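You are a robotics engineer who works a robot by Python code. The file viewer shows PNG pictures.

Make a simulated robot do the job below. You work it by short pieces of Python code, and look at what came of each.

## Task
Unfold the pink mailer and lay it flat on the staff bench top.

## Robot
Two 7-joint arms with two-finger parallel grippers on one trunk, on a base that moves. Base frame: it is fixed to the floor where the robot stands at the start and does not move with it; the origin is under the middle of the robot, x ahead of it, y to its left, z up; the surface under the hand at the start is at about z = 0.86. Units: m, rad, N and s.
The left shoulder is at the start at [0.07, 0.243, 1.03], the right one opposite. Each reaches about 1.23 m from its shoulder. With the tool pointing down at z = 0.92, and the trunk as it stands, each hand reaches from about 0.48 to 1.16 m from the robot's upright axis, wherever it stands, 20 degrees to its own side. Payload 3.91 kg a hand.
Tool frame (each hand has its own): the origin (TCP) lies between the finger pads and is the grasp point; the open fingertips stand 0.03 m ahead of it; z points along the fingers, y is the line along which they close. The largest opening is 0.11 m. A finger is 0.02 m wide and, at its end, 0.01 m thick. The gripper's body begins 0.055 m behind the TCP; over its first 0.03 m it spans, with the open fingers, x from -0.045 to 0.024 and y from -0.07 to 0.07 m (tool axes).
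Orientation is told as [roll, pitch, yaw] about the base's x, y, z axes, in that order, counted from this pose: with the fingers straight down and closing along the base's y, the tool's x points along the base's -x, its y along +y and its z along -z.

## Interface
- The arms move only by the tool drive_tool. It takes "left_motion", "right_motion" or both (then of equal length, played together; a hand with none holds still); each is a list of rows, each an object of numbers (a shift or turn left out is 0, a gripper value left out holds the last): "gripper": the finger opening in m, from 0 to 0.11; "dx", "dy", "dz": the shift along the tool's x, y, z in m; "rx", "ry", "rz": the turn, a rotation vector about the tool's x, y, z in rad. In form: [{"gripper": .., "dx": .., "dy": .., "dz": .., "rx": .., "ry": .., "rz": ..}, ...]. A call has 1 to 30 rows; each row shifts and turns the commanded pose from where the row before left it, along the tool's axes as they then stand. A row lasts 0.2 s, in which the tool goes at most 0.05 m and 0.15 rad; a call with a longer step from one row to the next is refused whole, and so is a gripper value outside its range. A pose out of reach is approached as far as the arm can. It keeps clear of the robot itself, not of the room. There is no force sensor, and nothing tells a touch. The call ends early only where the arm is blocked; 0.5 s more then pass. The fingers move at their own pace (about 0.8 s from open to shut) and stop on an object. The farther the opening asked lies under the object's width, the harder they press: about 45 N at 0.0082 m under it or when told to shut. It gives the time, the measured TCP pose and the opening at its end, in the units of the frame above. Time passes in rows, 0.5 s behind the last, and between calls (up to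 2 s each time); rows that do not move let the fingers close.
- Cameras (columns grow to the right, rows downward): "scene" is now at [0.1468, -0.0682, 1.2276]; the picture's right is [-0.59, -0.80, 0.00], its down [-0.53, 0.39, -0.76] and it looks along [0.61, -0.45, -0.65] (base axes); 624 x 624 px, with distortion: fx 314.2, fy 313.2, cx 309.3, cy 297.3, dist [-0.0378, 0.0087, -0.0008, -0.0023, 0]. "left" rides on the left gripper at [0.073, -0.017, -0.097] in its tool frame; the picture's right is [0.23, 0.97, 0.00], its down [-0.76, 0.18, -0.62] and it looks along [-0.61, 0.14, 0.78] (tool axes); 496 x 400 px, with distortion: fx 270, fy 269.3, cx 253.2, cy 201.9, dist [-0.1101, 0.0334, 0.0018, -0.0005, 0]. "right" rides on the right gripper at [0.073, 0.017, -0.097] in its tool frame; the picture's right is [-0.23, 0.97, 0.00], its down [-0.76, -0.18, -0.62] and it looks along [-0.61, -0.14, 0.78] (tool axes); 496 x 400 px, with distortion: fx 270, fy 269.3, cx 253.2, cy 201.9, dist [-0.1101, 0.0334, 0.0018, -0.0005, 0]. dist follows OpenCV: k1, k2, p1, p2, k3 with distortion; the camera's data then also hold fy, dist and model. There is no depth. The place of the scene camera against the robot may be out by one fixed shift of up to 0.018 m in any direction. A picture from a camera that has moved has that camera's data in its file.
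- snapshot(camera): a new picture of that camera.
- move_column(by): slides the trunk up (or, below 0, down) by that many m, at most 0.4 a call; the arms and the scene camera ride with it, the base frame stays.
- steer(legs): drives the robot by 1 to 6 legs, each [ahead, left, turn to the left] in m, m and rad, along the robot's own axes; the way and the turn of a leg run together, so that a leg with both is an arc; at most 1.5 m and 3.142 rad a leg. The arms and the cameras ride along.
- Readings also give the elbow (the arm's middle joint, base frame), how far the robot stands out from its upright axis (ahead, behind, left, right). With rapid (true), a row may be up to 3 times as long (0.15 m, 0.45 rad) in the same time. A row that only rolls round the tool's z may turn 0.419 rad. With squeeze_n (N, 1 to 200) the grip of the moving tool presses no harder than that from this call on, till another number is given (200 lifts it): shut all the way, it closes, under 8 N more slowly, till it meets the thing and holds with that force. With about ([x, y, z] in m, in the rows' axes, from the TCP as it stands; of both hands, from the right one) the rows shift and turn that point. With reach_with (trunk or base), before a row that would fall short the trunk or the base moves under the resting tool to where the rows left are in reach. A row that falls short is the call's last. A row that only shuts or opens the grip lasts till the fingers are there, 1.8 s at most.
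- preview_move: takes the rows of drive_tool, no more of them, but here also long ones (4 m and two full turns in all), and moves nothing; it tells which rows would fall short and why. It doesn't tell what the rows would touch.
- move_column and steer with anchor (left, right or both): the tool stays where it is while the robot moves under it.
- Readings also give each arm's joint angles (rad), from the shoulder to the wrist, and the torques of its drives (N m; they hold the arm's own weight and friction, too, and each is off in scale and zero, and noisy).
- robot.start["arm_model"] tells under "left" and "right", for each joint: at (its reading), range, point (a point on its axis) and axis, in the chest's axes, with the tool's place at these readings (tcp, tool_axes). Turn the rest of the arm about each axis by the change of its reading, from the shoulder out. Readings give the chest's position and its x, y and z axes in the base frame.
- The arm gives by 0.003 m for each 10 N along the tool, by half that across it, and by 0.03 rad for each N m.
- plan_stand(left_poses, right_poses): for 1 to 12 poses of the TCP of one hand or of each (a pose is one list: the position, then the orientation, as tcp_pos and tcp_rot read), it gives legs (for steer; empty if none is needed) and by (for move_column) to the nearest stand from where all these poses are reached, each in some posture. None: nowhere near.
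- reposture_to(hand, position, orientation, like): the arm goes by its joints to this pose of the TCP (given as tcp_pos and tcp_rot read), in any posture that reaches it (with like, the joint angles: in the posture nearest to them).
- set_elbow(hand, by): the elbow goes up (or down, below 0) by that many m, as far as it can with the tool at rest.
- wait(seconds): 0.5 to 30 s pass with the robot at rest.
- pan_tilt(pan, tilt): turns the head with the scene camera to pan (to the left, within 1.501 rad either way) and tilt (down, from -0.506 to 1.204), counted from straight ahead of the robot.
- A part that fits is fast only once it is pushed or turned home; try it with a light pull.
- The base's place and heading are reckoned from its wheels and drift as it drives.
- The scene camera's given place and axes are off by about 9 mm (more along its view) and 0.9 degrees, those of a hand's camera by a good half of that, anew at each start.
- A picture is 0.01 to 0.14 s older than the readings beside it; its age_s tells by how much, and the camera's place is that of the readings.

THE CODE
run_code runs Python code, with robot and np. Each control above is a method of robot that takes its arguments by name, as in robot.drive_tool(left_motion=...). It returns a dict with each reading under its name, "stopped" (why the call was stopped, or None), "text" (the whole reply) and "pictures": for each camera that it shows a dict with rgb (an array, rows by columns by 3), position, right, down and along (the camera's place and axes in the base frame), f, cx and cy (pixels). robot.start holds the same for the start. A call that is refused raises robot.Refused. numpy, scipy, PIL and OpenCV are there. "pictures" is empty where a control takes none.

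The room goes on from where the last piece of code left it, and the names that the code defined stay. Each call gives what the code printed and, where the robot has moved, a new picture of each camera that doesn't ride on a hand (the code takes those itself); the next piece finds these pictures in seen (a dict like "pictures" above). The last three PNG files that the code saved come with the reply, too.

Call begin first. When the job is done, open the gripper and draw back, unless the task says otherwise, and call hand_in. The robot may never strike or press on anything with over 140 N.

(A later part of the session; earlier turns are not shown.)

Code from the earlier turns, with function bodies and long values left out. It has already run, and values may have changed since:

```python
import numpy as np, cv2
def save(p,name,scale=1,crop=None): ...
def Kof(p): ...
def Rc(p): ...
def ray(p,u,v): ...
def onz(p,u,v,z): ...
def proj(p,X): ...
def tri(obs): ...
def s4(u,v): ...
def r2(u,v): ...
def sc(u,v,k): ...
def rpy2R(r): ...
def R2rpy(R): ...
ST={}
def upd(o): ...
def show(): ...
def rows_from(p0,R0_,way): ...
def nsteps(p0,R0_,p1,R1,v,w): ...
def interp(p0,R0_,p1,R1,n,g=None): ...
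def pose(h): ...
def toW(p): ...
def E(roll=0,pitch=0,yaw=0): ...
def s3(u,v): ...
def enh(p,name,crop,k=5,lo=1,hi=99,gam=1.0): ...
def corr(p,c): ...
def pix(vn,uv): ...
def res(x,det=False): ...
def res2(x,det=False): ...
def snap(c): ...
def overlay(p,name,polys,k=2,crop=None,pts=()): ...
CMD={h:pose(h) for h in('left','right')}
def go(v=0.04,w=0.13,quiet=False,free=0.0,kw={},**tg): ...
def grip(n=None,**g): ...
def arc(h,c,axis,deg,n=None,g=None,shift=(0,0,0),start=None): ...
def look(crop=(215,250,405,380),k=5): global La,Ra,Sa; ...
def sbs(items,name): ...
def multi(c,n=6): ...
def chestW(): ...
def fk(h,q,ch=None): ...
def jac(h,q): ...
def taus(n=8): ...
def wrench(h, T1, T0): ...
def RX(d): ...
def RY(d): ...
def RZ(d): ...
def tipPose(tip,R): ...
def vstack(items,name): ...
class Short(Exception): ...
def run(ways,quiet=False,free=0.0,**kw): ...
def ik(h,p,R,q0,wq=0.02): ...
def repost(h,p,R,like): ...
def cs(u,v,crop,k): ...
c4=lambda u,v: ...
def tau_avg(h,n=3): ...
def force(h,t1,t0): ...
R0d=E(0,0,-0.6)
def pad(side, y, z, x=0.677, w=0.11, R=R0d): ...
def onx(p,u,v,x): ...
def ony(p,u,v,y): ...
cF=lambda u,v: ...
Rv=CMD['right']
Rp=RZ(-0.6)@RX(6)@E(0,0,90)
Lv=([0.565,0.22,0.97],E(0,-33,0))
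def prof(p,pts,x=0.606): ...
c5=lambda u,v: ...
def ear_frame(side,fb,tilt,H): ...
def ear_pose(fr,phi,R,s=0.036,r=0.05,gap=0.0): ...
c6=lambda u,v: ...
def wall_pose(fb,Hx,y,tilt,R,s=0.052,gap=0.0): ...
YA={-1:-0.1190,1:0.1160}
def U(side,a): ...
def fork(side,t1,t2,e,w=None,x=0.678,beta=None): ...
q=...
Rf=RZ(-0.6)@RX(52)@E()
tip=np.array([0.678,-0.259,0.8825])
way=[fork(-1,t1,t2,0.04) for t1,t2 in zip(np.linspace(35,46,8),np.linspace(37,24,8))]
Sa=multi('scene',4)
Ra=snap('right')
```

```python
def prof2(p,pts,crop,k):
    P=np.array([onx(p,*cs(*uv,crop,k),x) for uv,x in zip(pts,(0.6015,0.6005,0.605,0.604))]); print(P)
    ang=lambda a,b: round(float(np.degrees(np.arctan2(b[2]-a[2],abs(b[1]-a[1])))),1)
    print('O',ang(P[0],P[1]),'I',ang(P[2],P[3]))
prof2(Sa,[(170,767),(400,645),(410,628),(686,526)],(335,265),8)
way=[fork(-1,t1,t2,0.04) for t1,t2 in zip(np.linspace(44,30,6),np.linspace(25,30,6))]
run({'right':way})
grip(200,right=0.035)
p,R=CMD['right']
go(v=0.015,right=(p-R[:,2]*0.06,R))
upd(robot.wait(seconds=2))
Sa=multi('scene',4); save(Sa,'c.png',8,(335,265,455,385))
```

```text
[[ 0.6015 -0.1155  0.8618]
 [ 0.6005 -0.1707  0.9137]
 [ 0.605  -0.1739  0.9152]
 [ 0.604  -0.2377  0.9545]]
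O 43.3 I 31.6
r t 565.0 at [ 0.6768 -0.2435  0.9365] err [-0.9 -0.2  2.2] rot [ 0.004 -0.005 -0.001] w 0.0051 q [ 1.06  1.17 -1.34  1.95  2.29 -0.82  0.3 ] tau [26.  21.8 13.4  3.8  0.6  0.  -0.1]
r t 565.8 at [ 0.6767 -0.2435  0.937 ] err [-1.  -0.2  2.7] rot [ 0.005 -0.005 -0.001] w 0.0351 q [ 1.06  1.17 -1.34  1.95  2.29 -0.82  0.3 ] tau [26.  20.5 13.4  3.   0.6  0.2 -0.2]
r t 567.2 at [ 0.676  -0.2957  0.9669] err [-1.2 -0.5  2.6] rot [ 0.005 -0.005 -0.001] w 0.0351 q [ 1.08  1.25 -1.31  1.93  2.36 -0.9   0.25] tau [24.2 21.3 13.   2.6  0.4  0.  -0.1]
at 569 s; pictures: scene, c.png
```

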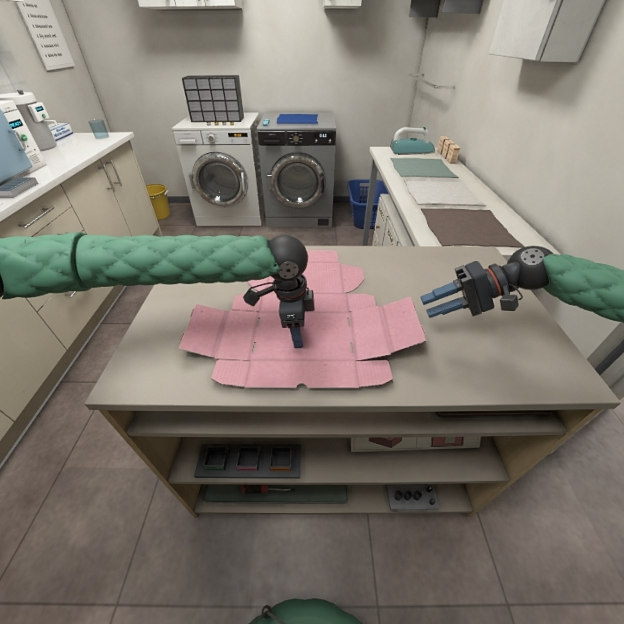

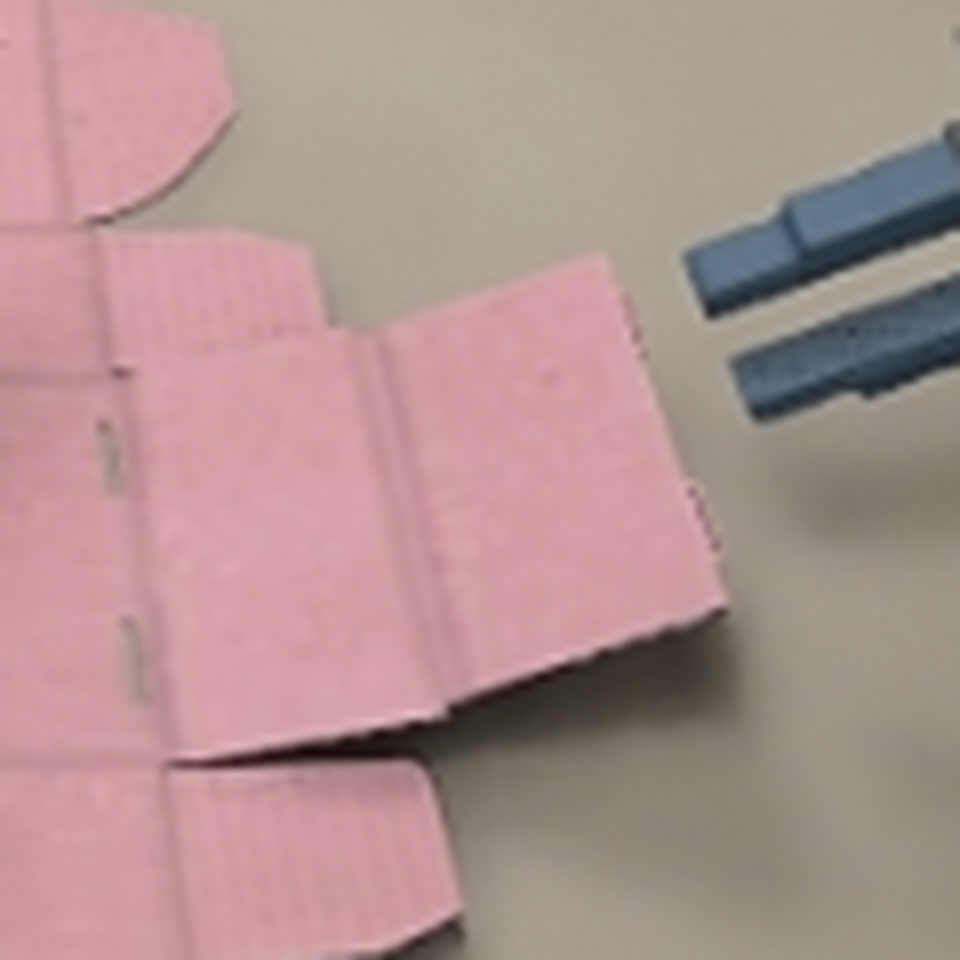

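```python
prof2(Sa,[(170,764),(447,714),(457,699),(727,604)],(335,265),8)
go(v=0.012,right=fork(-1,18,29,0.02,beta=30))
run({'right':[fork(-1,t1,t2,e) for t1,t2,e in zip(np.linspace(20,32,4),np.linspace(30,34,4),np.linspace(0.025,0.042,4))]})
grip(200,right=0.0056)
run({'right':[fork(-1,t1,t2,0.042) for t1,t2 in zip(np.linspace(35,60,10),np.linspace(33,22,10))]})
upd(robot.wait(seconds=10))
S_over=multi('scene',4); save(S_over,'a.png',8,(335,265,455,385))
run({'right':[fork(-1,t1,t2,0.042) for t1,t2 in zip(np.linspace(57,36,8),np.linspace(23,28,8))]})
grip(200,right=0.035)
p,R=CMD['right']
go(v=0.015,right=(p-R[:,2]*0.06,R))
upd(robot.wait(seconds=2))
Sa=multi('scene',4); save(Sa,'c.png',8,(335,265,455,385))
```

```text
[[ 0.6015 -0.1155  0.8622]
 [ 0.6005 -0.1882  0.8837]
 [ 0.605  -0.1917  0.8845]
 [ 0.604  -0.2558  0.9233]]
O 16.5 I 31.2
r t 570.4 at [ 0.6777 -0.2688  0.9291] err [-0.  -1.   0.7] rot [ 0.005 -0.004 -0.001] w 0.0351 q [ 1.06  1.2  -1.34  1.92  2.33 -0.84  0.23] tau [26.4 22.8 13.9  4.   0.4  0.1  0.1]
r t 571.6 at [ 0.6767 -0.2376  0.9402] err [-1.   0.2  0.9] rot [ 0.002 -0.003  0.001] w 0.0351 q [ 1.12  1.16 -1.38  1.96  2.2  -0.83  0.39] tau [26.7 18.  13.1  2.8  0.5  0.1 -0.2]
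r t 573.0 at [ 0.6767 -0.2374  0.9401] err [-1.1  0.4  0.8] rot [0.003 0.002 0.001] w 0.0047 q [ 1.12  1.16 -1.38  1.96  2.2  -0.83  0.39] tau [26.  17.1 13.   3.7  0.6  0.2 -0.2]
r t 575.4 at [ 0.6767 -0.2171  0.9571] err [-1.  -0.2  2.8] rot [-0.002  0.002 -0.002] w 0.0052 q [ 1.    1.14 -1.27  1.95  2.42 -0.78  0.22] tau [27.2 20.3 12.9  4.9  0.7  0.3 -0.1]
r t 587.4 at [ 0.6772 -0.2377  0.9423] err [-0.5  0.4  4.1] rot [-0.     0.    -0.003] w 0.0047 q [ 1.06  1.17 -1.33  1.95  2.33 -0.81  0.28] tau [25.9 20.  13.5  2.6  0.6  0.1 -0.1]
r t 587.9 at [ 0.6776 -0.2377  0.9425] err [-0.1  0.5  4.3] rot [ 0.003  0.001 -0.002] w 0.0348 q [ 1.06  1.17 -1.33  1.95  2.33 -0.81  0.28] tau [26.  20.2 13.   3.4  0.6  0.2 -0. ]
r t 589.3 at [ 0.6774 -0.2908  0.9691] err [0.2 0.3 2.7] rot [ 0.003  0.001 -0.002] w 0.0348 q [ 1.08  1.24 -1.31  1.93  2.4  -0.89  0.22] tau [24.8 21.4 13.4  2.   0.5 -0.  -0.1]
at 591 s; pictures: scene, a.png, c.png
```

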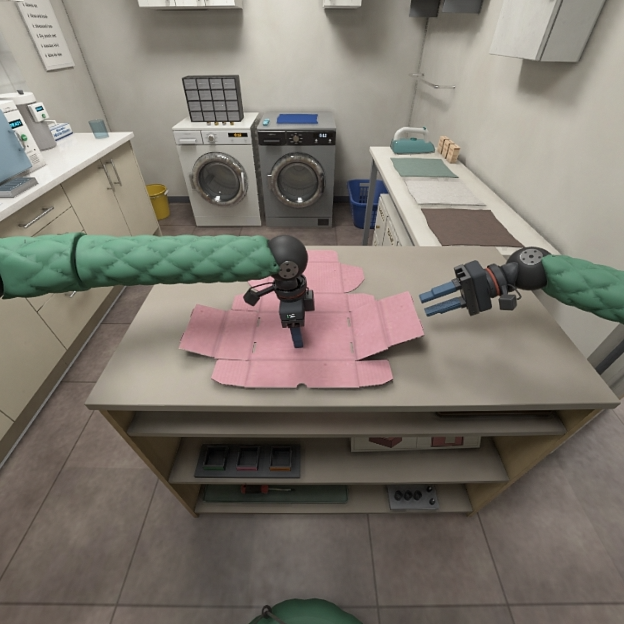

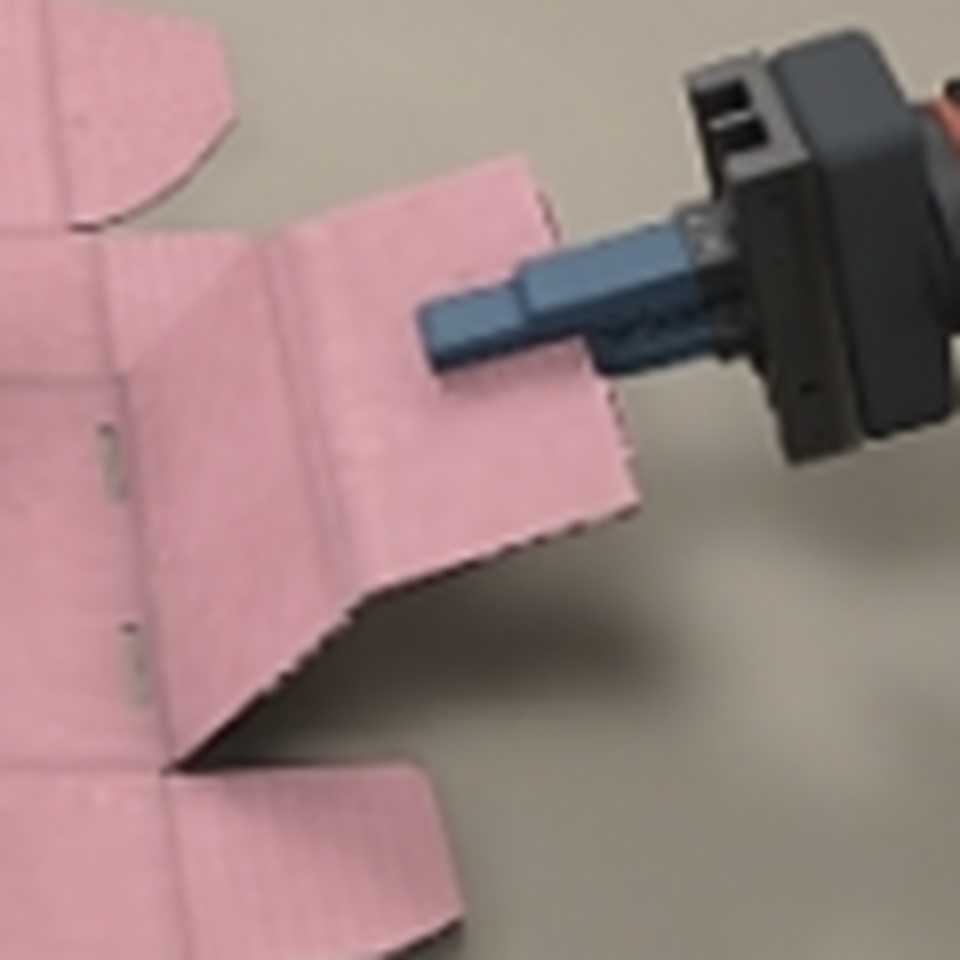

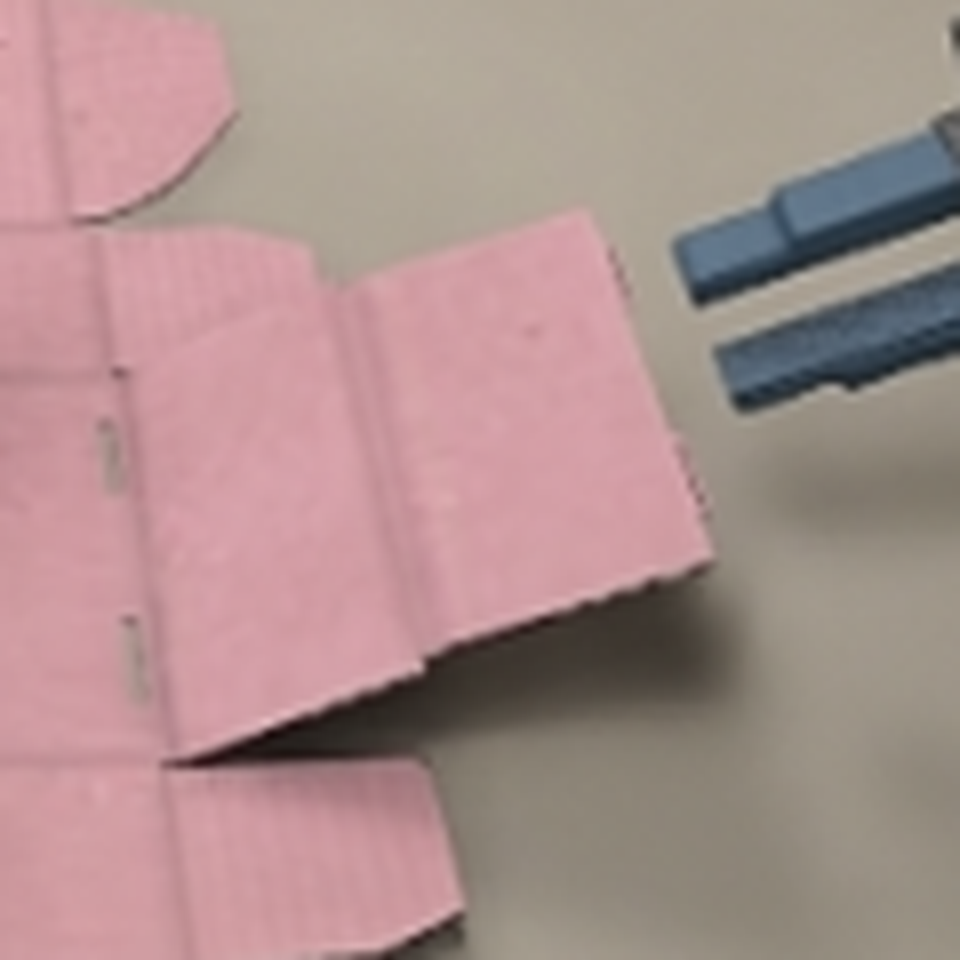

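```python
prof2(S_over,[(170,770),(352,615),(365,594),(641,504)],(335,265),8)
prof2(Sa,[(170,764),(424,668),(434,650),(714,561)],(335,265),8)
def side_pose(side,t,R,s=0.06,gap=0.0,x=0.678):
    u=U(side,t); n=U(side,t+90)
    off=0.009*abs(R[:,0]@n)+0.009*abs(R[:,1]@n)+0.0013+gap
    return tipPose(np.array([x,YA[side],0.8625])+u*s+n*off,R)
go(right=([0.678,-0.29,1.03],RX(30)@E(),0.0),free=0.3)
p0=side_pose(-1,32,R0d,gap=0.012)
go(right=(p0[0]+[0,0,0.06],R0d),free=0.3)
go(v=0.02,right=p0,free=0.3)
run({'right':[side_pose(-1,t,R0d) for t in np.linspace(32,0,9)]})
t0=tau_avg('right',2)
go(right=side_pose(-1,0,R0d,gap=-0.006)); print(force('right',tau_avg('right'),t0))
upd(robot.wait(seconds=15))
go(v=0.015,right=(CMD['right'][0]+[0,0,0.07],None))
go(right=(*Rv,0.11),free=0.3)
look((165,200,495,410),3.5); save(Ra,'b.png',2)
```

```text
[[ 0.6015 -0.1157  0.8615]
 [ 0.6005 -0.1563  0.9269]
 [ 0.605  -0.16    0.9299]
 [ 0.604  -0.2244  0.9638]]
O 58.2 I 27.8
[[ 0.6015 -0.1156  0.8619]
 [ 0.6005 -0.1788  0.9029]
 [ 0.605  -0.182   0.9049]
 [ 0.604  -0.2484  0.9399]]
O 33.0 I 27.8
r t 592.8 at [ 0.6782 -0.2899  1.0306] err [0.2 0.1 0.6] rot [-0.002 -0.002  0.001] w 0.0 q [ 1.34  1.18 -1.38  2.03  1.84 -1.21  0.77] tau [27.2 10.9 13.2  0.8  0.3  0.2 -0.2]
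r t 594.3 at [ 0.678  -0.1601  1.0023] err [0.  0.2 2.6] rot [0.    0.002 0.   ] w 0.0 q [ 1.45  0.83 -1.53  2.05  1.47 -1.56  1.23] tau [34.1  4.2 13.   0.8 -0.  -0.  -0.2]
r t 595.4 at [ 0.6783 -0.1589  0.941 ] err [0.3 1.4 1.3] rot [0.005 0.002 0.003] w 0.0 q [ 1.38  0.83 -1.56  2.03  1.39 -1.51  1.22] tau [33.7  4.8 12.8  2.1 -0.2 -0.  -0.1]
r t 597.5 at [ 0.6766 -0.1801  0.8951] err [-1.4 -1.1  1.3] rot [0.005 0.002 0.003] w 0.0 q [ 1.34  0.85 -1.6   2.01  1.34 -1.45  1.19] tau [33.   5.8 12.4  2.  -0.1 -0.1 -0.1]
r t 598.4 at [ 0.6776 -0.1806  0.8928] err [-0.4 -1.6  5. ] rot [ 0.003 -0.     0.   ] w 0.0 q [ 1.34  0.85 -1.6   2.01  1.34 -1.45  1.19] tau [27.6  5.2  9.5  1.6 -0.2  0.2 -0.1]
[ 0.9958  1.4672 -8.0641]
r t 616.2 at [ 0.6779 -0.1802  0.9563] err [-0.1 -1.2 -1.5] rot [0.003 0.002 0.003] w 0.0 q [ 1.41  0.86 -1.56  2.05  1.42 -1.52  1.2 ] tau [33.6  4.7 12.8  1.1 -0.2 -0.1 -0. ]
r t 617.7 at [ 0.5591 -0.2189  0.9705] err [-1.3  0.8  0.2] rot [ 0.002 -0.003  0.003] w 0.1099 q [ 1.32  1.1  -1.63  2.52  0.65 -1.44  1.51] tau [23.   8.4  9.6  3.3 -0.6 -0.  -0.1]
at 618 s; pictures: scene, a.png, c.png, b.png
```

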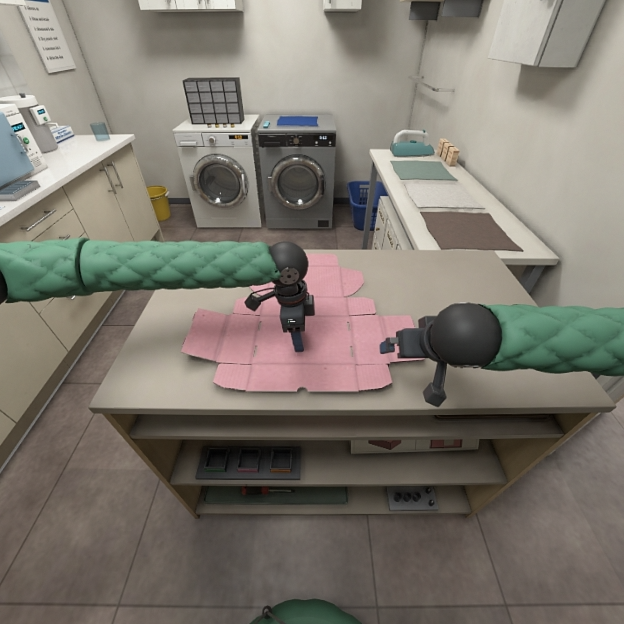

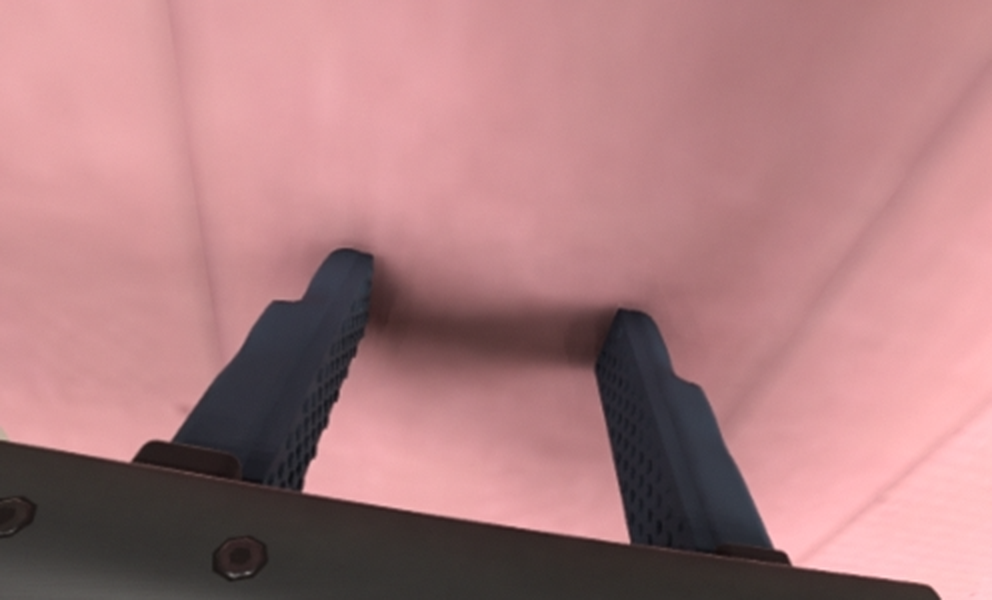

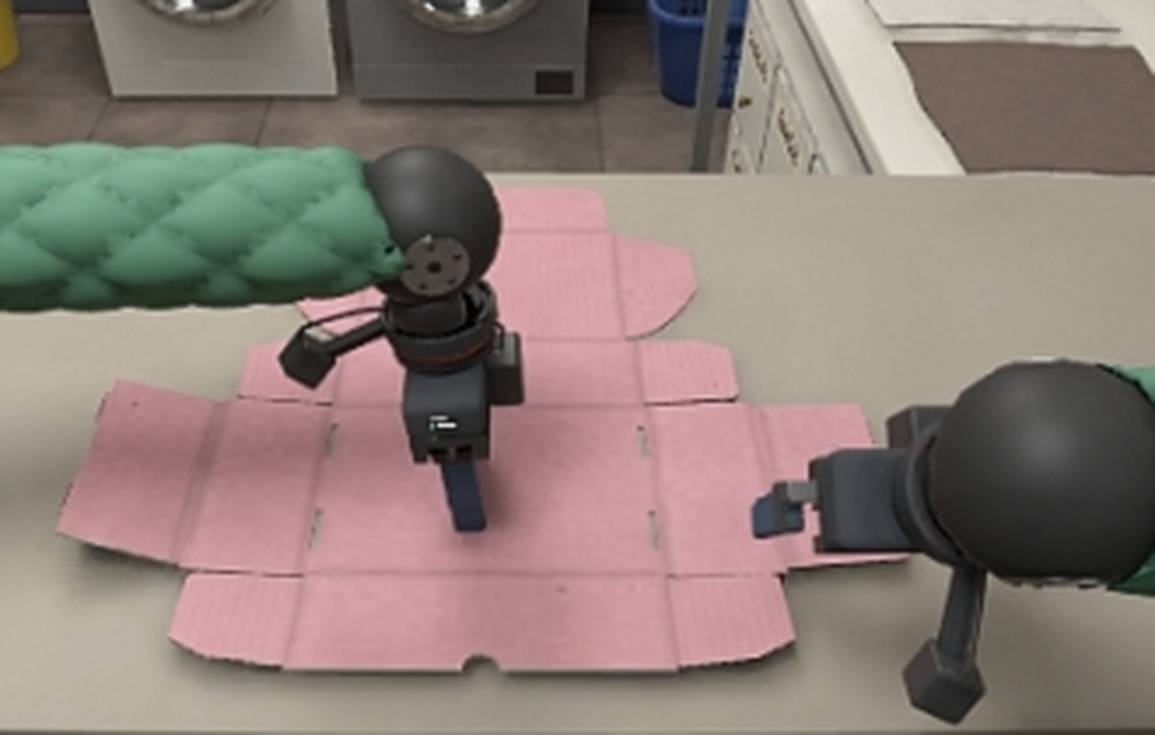

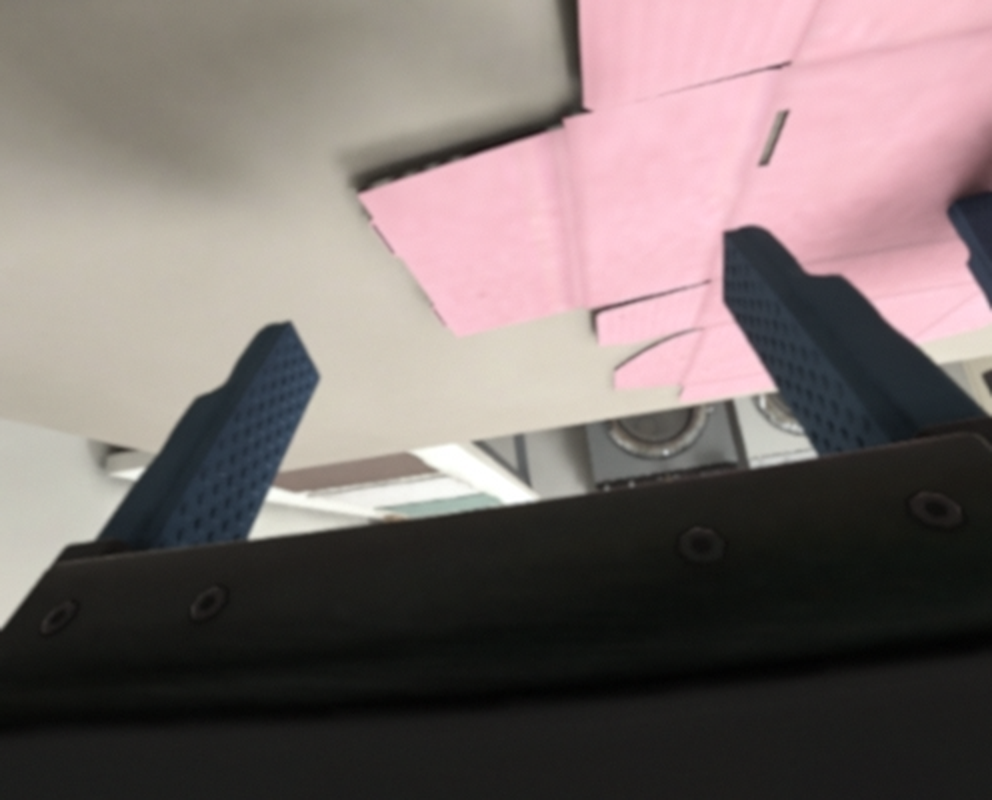

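```python
prof(Ra,[(790,65),(564,120),(552,128),(359,194)],x=0.604)
go(v=0.02,left=([0.675,0.012,1.0],None),right=([0.6,-0.22,1.03],E(0,-15,0)))
go(left=([0.678,0.22,1.03],RX(-15)@E(0,0,-40),0.028),right=([0.675,-0.1,1.0],Rp,0.06),free=0.3)
Rfl=RZ(-0.6)@RX(-52)@E()
go(left=([0.678,0.33,1.0],Rfl),right=([0.675,-0.012,0.96],Rp),free=0.3)
go(v=0.03,right=tipPose([0.675,-0.005,0.875],Rp),free=0.3); t0=tau_avg('right')
go(v=0.005,right=tipPose([0.675,-0.005,0.860],Rp)); print(force('right',tau_avg('right'),t0))
Sa=multi('scene',3)
tip=np.array([0.678,0.256,0.894])
go(v=0.02,left=tipPose(tip+0.035*U(1,30),Rfl),free=0.3)
La=snap('left'); save(La,'a.png',2); save(Sa,'c.png',8,(160,265,280,385))
```

```text
[[ 0.604  -0.1163  0.8596]
 [ 0.604  -0.1947  0.863 ]
 [ 0.604  -0.1992  0.8654]
 [ 0.604  -0.2706  0.8737]]
angles [2.6, 26.8, 6.6]
l t 619.2 at [0.6763 0.0117 0.9996] err [ 1.3 -0.3 -0.4] rot [0.001 0.002 0.001] w 0.0604 q [ 1.51  0.6  -1.59  1.98  1.52 -1.44 -0.2 ] tau [43.2  0.6 22.   0.5  0.1 -0.2  0.4]
r t 619.2 at [ 0.5987 -0.2217  1.0287] err [-1.3 -1.7 -1.3] rot [ 0.007 -0.004 -0.001] w 0.1099 q [ 1.48  1.05 -1.53  2.36  1.25 -1.5   1.31] tau [26.4  5.6 11.6  0.7 -0.4 -0.1 -0.1]
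l t 622.9 at [0.6791 0.2232 1.0315] err [1.1 3.2 1.5] rot [-0.001 -0.002 -0.002] w 0.0282 q [ 1.49  1.01 -1.5   2.06  1.66 -1.36  0.33] tau [36.6  1.8 20.4 -0.3 -0.2 -0.2  0.4]
r t 622.9 at [ 0.6741 -0.1011  1.0016] err [-0.9 -1.1  1.6] rot [-0.003  0.001 -0.005] w 0.0598 q [ 1.51  0.77 -1.57  2.05  1.53 -1.45 -0.27] tau [34.7  3.5 13.9  0.2 -0.1 -0.  -0.2]
l t 625.1 at [0.6788 0.329  0.9995] err [ 0.8 -1.  -0.5] rot [ 0.002 -0.     0.   ] w 0.0282 q [ 1.22  1.27 -1.38  1.93  2.26 -1.    0.35] tau [26.8 11.9 17.8  1.9  0.8  0.1  0.4]
r t 625.1 at [ 0.6748 -0.0116  0.9591] err [-0.2  0.4 -0.9] rot [-0.003  0.001 -0.005] w 0.0598 q [ 1.46  0.6  -1.6   1.98  1.46 -1.41 -0.18] tau [37.3  1.6 13.6  0.8 -0.1 -0.1 -0.1]
r t 626.0 at [ 0.6748 -0.0081  0.9052] err [-0.1  0.1  0.4] rot [-0.004  0.001  0.005] w 0.0598 q [ 1.41  0.59 -1.63  1.96  1.4  -1.38 -0.18] tau [37.7  2.8 13.1  1.9 -0.2  0.  -0. ]
r t 628.0 at [ 0.6749 -0.0086  0.8927] err [-0.1 -0.4  2.9] rot [-0.004 -0.001  0.005] w 0.0599 q [ 1.4   0.59 -1.65  1.94  1.38 -1.36 -0.19] tau [33.5  3.2 10.4  1.1 -0.4 -0.  -0.2]
[ 2.6316 -0.098  -7.3537]
l t 630.3 at [0.6775 0.3095 0.9289] err [-0.7 -0.4 -1.1] rot [ 0.001 -0.002  0.001] w 0.0282 q [ 1.14  1.23 -1.41  1.91  2.22 -0.93  0.3 ] tau [27.2 13.8 19.4  3.5  0.4 -0.2  0.1]
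at 630 s; pictures: scene, a.png, c.png
```

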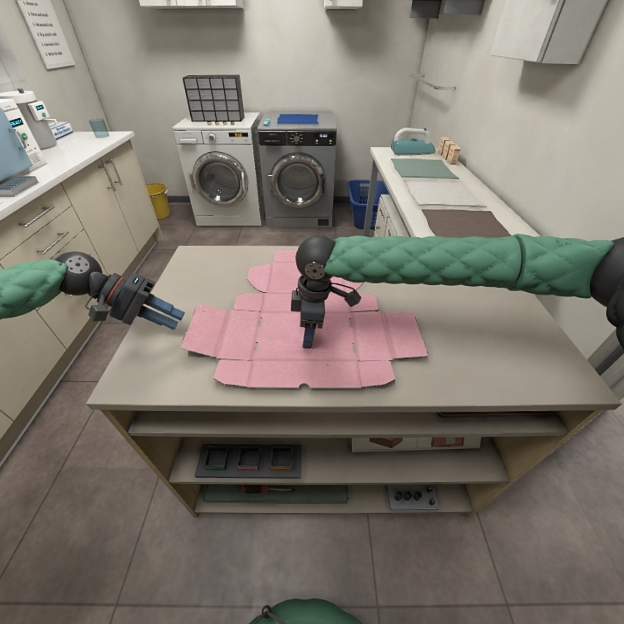

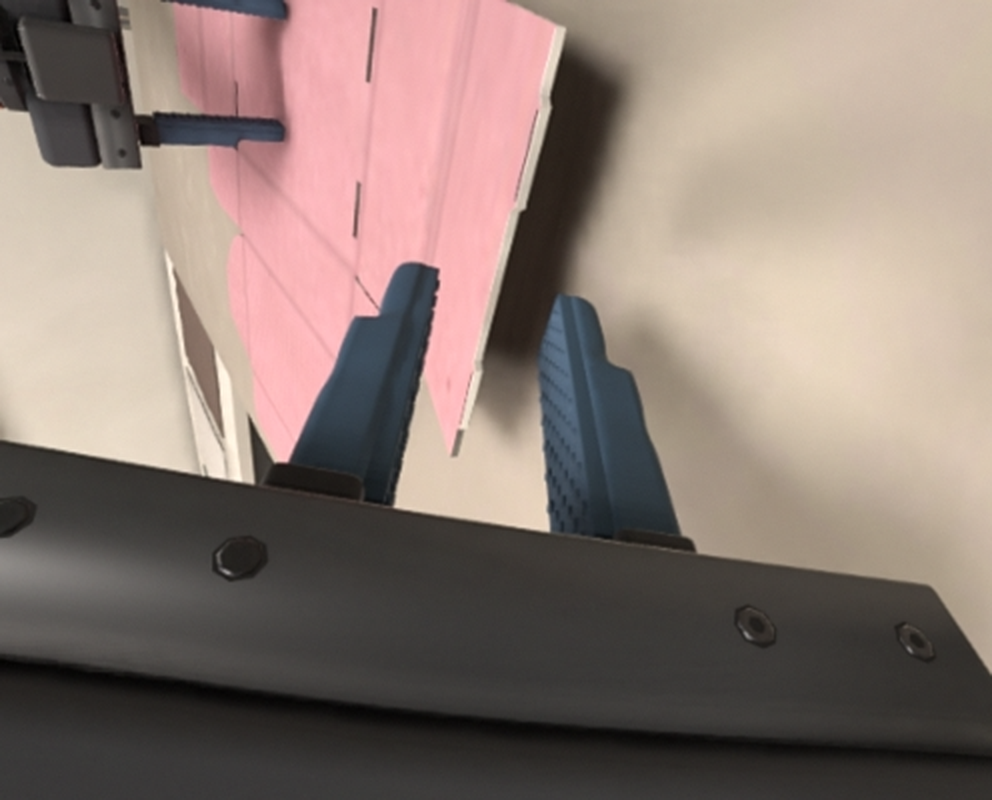

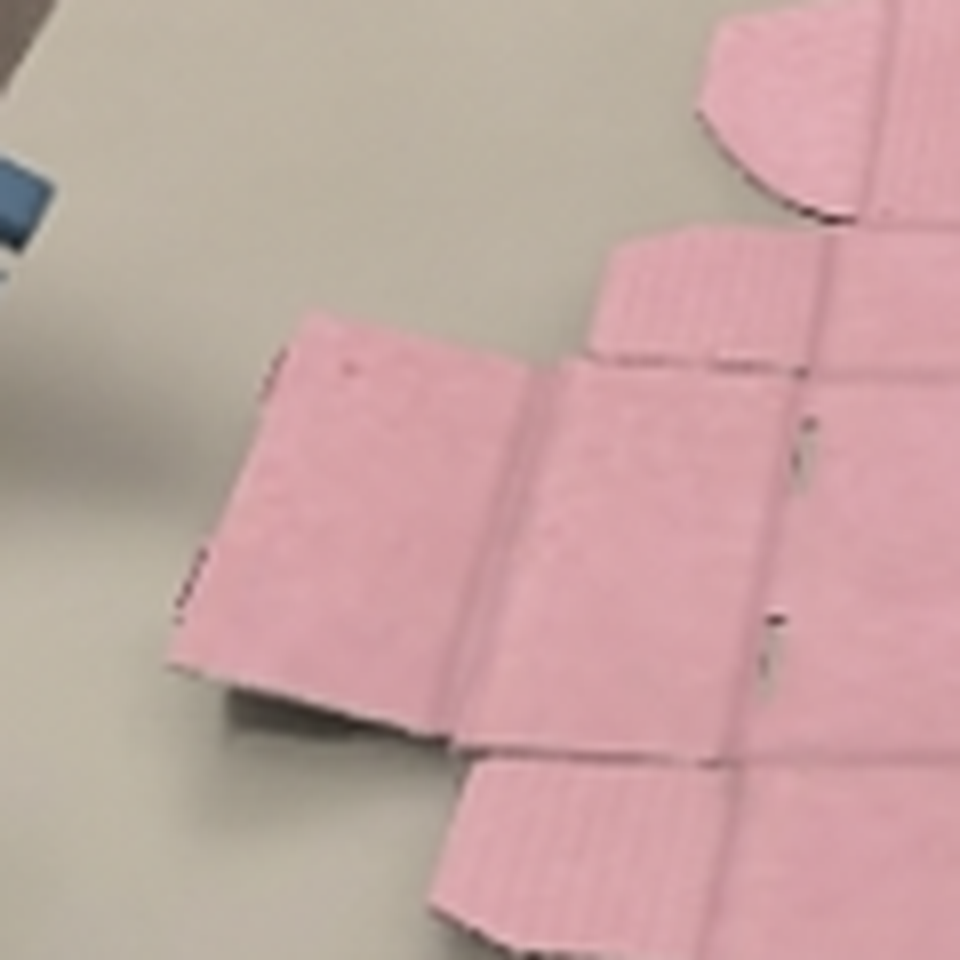

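```python
go(v=0.012,left=tipPose([0.678,0.255,0.894],Rfl))
run({'left':[fork(1,t1,t2,e,None,beta=38) for t1,t2,e in zip(np.linspace(8,34,9),np.linspace(28,38,9),np.linspace(0.017,0.042,9))]})
grip(200,left=0.0056)
run({'left':[fork(1,t1,t2,0.042) for t1,t2 in zip(np.linspace(36,67,13),np.linspace(37,22,13))]})
upd(robot.wait(seconds=10))
S_over=multi('scene',4); save(S_over,'a.png',8,(160,265,280,385))
run({'left':[fork(1,t1,t2,0.042) for t1,t2 in zip(np.linspace(64,38,9),np.linspace(23,28,9))]})
grip(200,left=0.035)
p,R=CMD['left']
go(v=0.015,left=(p-R[:,2]*0.06,R))
upd(robot.wait(seconds=2))
Sa=multi('scene',4); save(Sa,'c.png',8,(160,265,280,385))
```

```text
l t 631.2 at [0.6775 0.2778 0.9125] err [-0.7 -0.8  0. ] rot [ 0.003 -0.002  0.   ] w 0.0282 q [ 1.13  1.18 -1.42  1.92  2.17 -0.88  0.35] tau [29.8 15.8 18.5  3.2  0.6  0.1  0.7]
l t 633.2 at [0.6779 0.2315 0.9454] err [-0.4  0.8  0.2] rot [ 0.003 -0.002  0.   ] w 0.0282 q [ 1.2   1.14 -1.44  1.97  2.12 -0.86  0.48] tau [31.3 12.8 19.2  2.8  0.4  0.2  0.5]
l t 634.4 at [0.6782 0.232  0.9453] err [-0.   1.3  0.1] rot [ 0.007 -0.     0.002] w 0.0053 q [ 1.2   1.14 -1.44  1.97  2.12 -0.86  0.48] tau [31.6 10.3 19.3  5.6  0.6  0.5  0.6]
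l t 637.3 at [0.678  0.2077 0.961 ] err [-0.2  2.3  2.3] rot [ 0.002 -0.     0.   ] w 0.0057 q [ 1.05  1.12 -1.31  1.95  2.42 -0.78  0.22] tau [31.3 13.8 18.2  4.8  0.8 -0.4 -0. ]
l t 649.4 at [0.677  0.2342 0.9415] err [-1.3  0.7  1.1] rot [ 0.    -0.002 -0.001] w 0.005 q [ 1.07  1.15 -1.34  1.94  2.33 -0.83  0.27] tau [29.8 16.8 18.1  3.8  0.5  0.   0.1]
l t 650.0 at [0.677  0.2341 0.9411] err [-1.2  0.6  0.7] rot [ 0.    -0.    -0.001] w 0.0349 q [ 1.07  1.15 -1.34  1.94  2.33 -0.83  0.27] tau [29.9 14.8 18.3  4.2  0.5  0.1  0.3]
l t 651.2 at [0.6791 0.2866 0.9696] err [0.3 0.2 1. ] rot [ 0.    -0.002 -0.001] w 0.0349 q [ 1.09  1.22 -1.32  1.92  2.4  -0.91  0.22] tau [28.5 14.9 19.6  1.4  0.9  0.2  0.3]
at 653 s; pictures: scene, a.png, c.png
```

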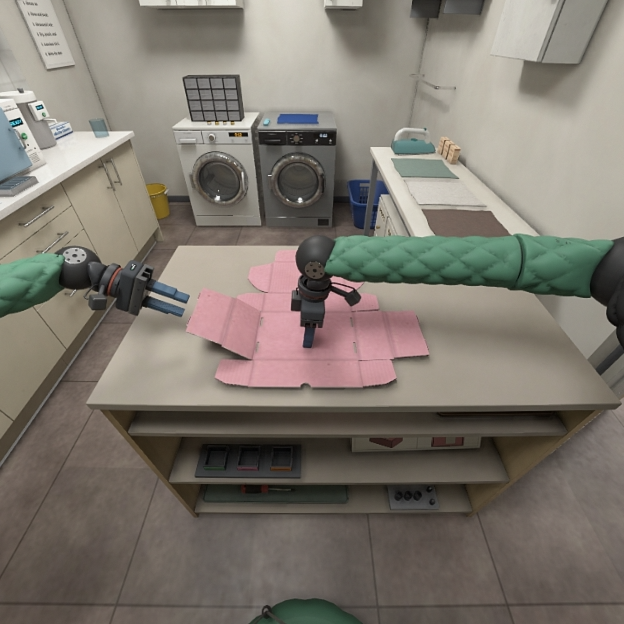

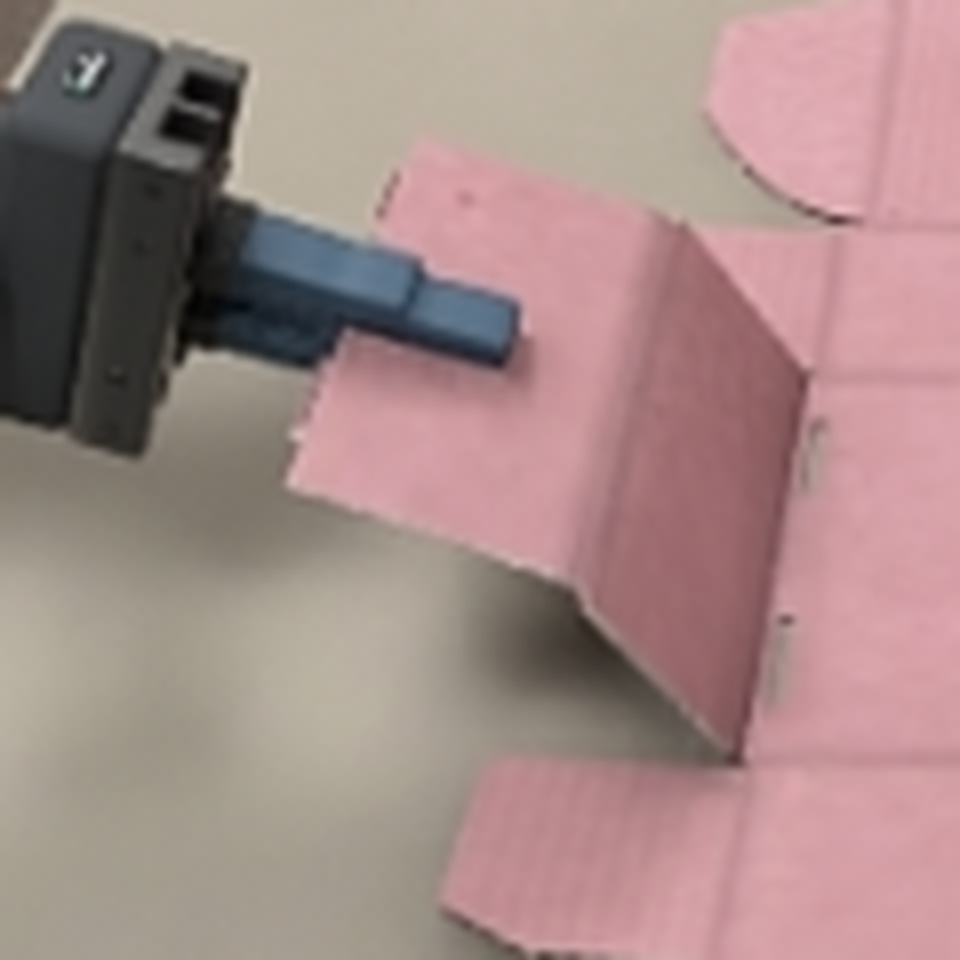

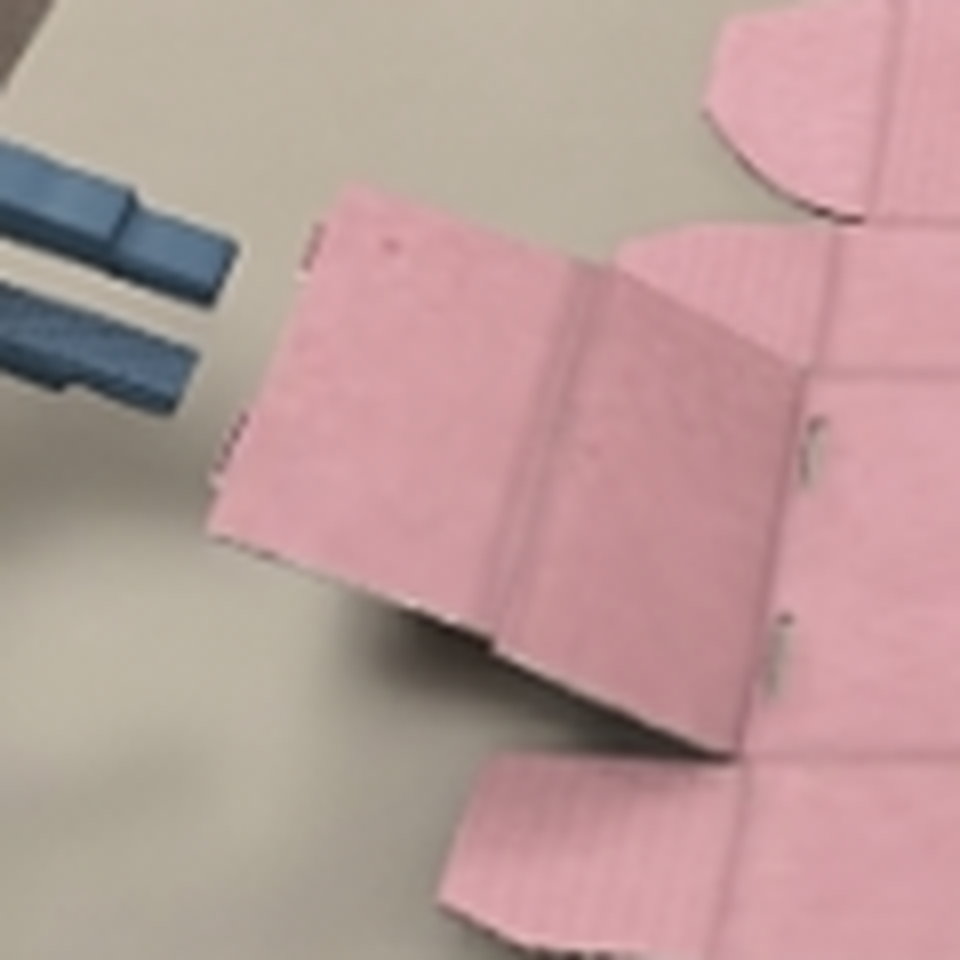

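```python
go(left=([0.678,0.29,1.04],RX(-30)@E(),0.0),free=0.3)
p0=side_pose(1,37,R0d,gap=0.012)
go(left=(p0[0]+[0,0,0.06],R0d),free=0.3)
go(v=0.02,left=p0,free=0.3)
run({'left':[side_pose(1,t,R0d) for t in np.linspace(37,0,10)]})
t0=tau_avg('left',2)
go(left=side_pose(1,0,R0d,gap=-0.006)); print(force('left',tau_avg('left'),t0))
upd(robot.wait(seconds=15))
go(v=0.015,left=(CMD['left'][0]+[0,0,0.07],None))
go(left=(*Lv,0.11),free=0.3)
look((135,200,465,410),3.5); save(La,'a.png',2)
```

```text
l t 654.7 at [0.6793 0.2903 1.0392] err [ 1.3  0.3 -0.8] rot [ 0.004 -0.004  0.001] w 0.0001 q [ 1.44  1.18 -1.45  2.03  1.88 -1.21  0.78] tau [30.4  5.6 17.6  0.3  0.3  0.1  0.3]
l t 656.1 at [0.6775 0.1539 1.0039] err [-0.5  1.3  0.3] rot [ 0.002  0.004 -0.002] w 0.0001 q [ 1.55  0.81 -1.61  2.05  1.53 -1.53  1.22] tau [38.7 -0.2 18.5  0.9 -0.2 -0.3  0.3]
l t 657.2 at [0.6772 0.1537 0.9457] err [-0.8  1.1  2.1] rot [-0.001  0.004 -0.005] w 0.0001 q [ 1.5   0.81 -1.65  2.04  1.46 -1.47  1.22] tau [38.1  2.  20.3  2.4 -0.3 -0.2  0.4]
l t 659.8 at [0.679  0.1752 0.8938] err [ 1.  -0.8 -0. ] rot [-0.001  0.004 -0.005] w 0.0001 q [ 1.44  0.83 -1.69  2.02  1.39 -1.41  1.18] tau [36.8  6.7 18.5  0.9 -0.1 -0.4  0.5]
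l t 660.7 at [0.679  0.1753 0.8934] err [ 1.  -0.7  5.6] rot [-0.001 -0.001 -0.003] w 0.0001 q [ 1.43  0.83 -1.69  2.01  1.38 -1.41  1.18] tau [31.5  2.4 13.5  0.7 -0.2  0.1  0. ]
[  0.3897  -1.7668 -12.3972]
l t 678.1 at [0.6764 0.1771 0.9574] err [-1.6  1.1 -0.4] rot [-0.001  0.001 -0.003] w 0.0001 q [ 1.5   0.85 -1.64  2.05  1.47 -1.48  1.19] tau [38.3  2.5 18.2  0.5 -0.3 -0.4  0.5]
l t 679.5 at [0.5637 0.2197 0.9716] err [-1.3 -0.3  1.6] rot [-0.003 -0.005  0.002] w 0.1097 q [ 1.45  1.09 -1.71  2.52  0.75 -1.42  1.52] tau [27.   4.2 15.2  1.8 -0.8 -0.2  0.5]
at 679 s; pictures: scene, b.png, c.png, a.png
```

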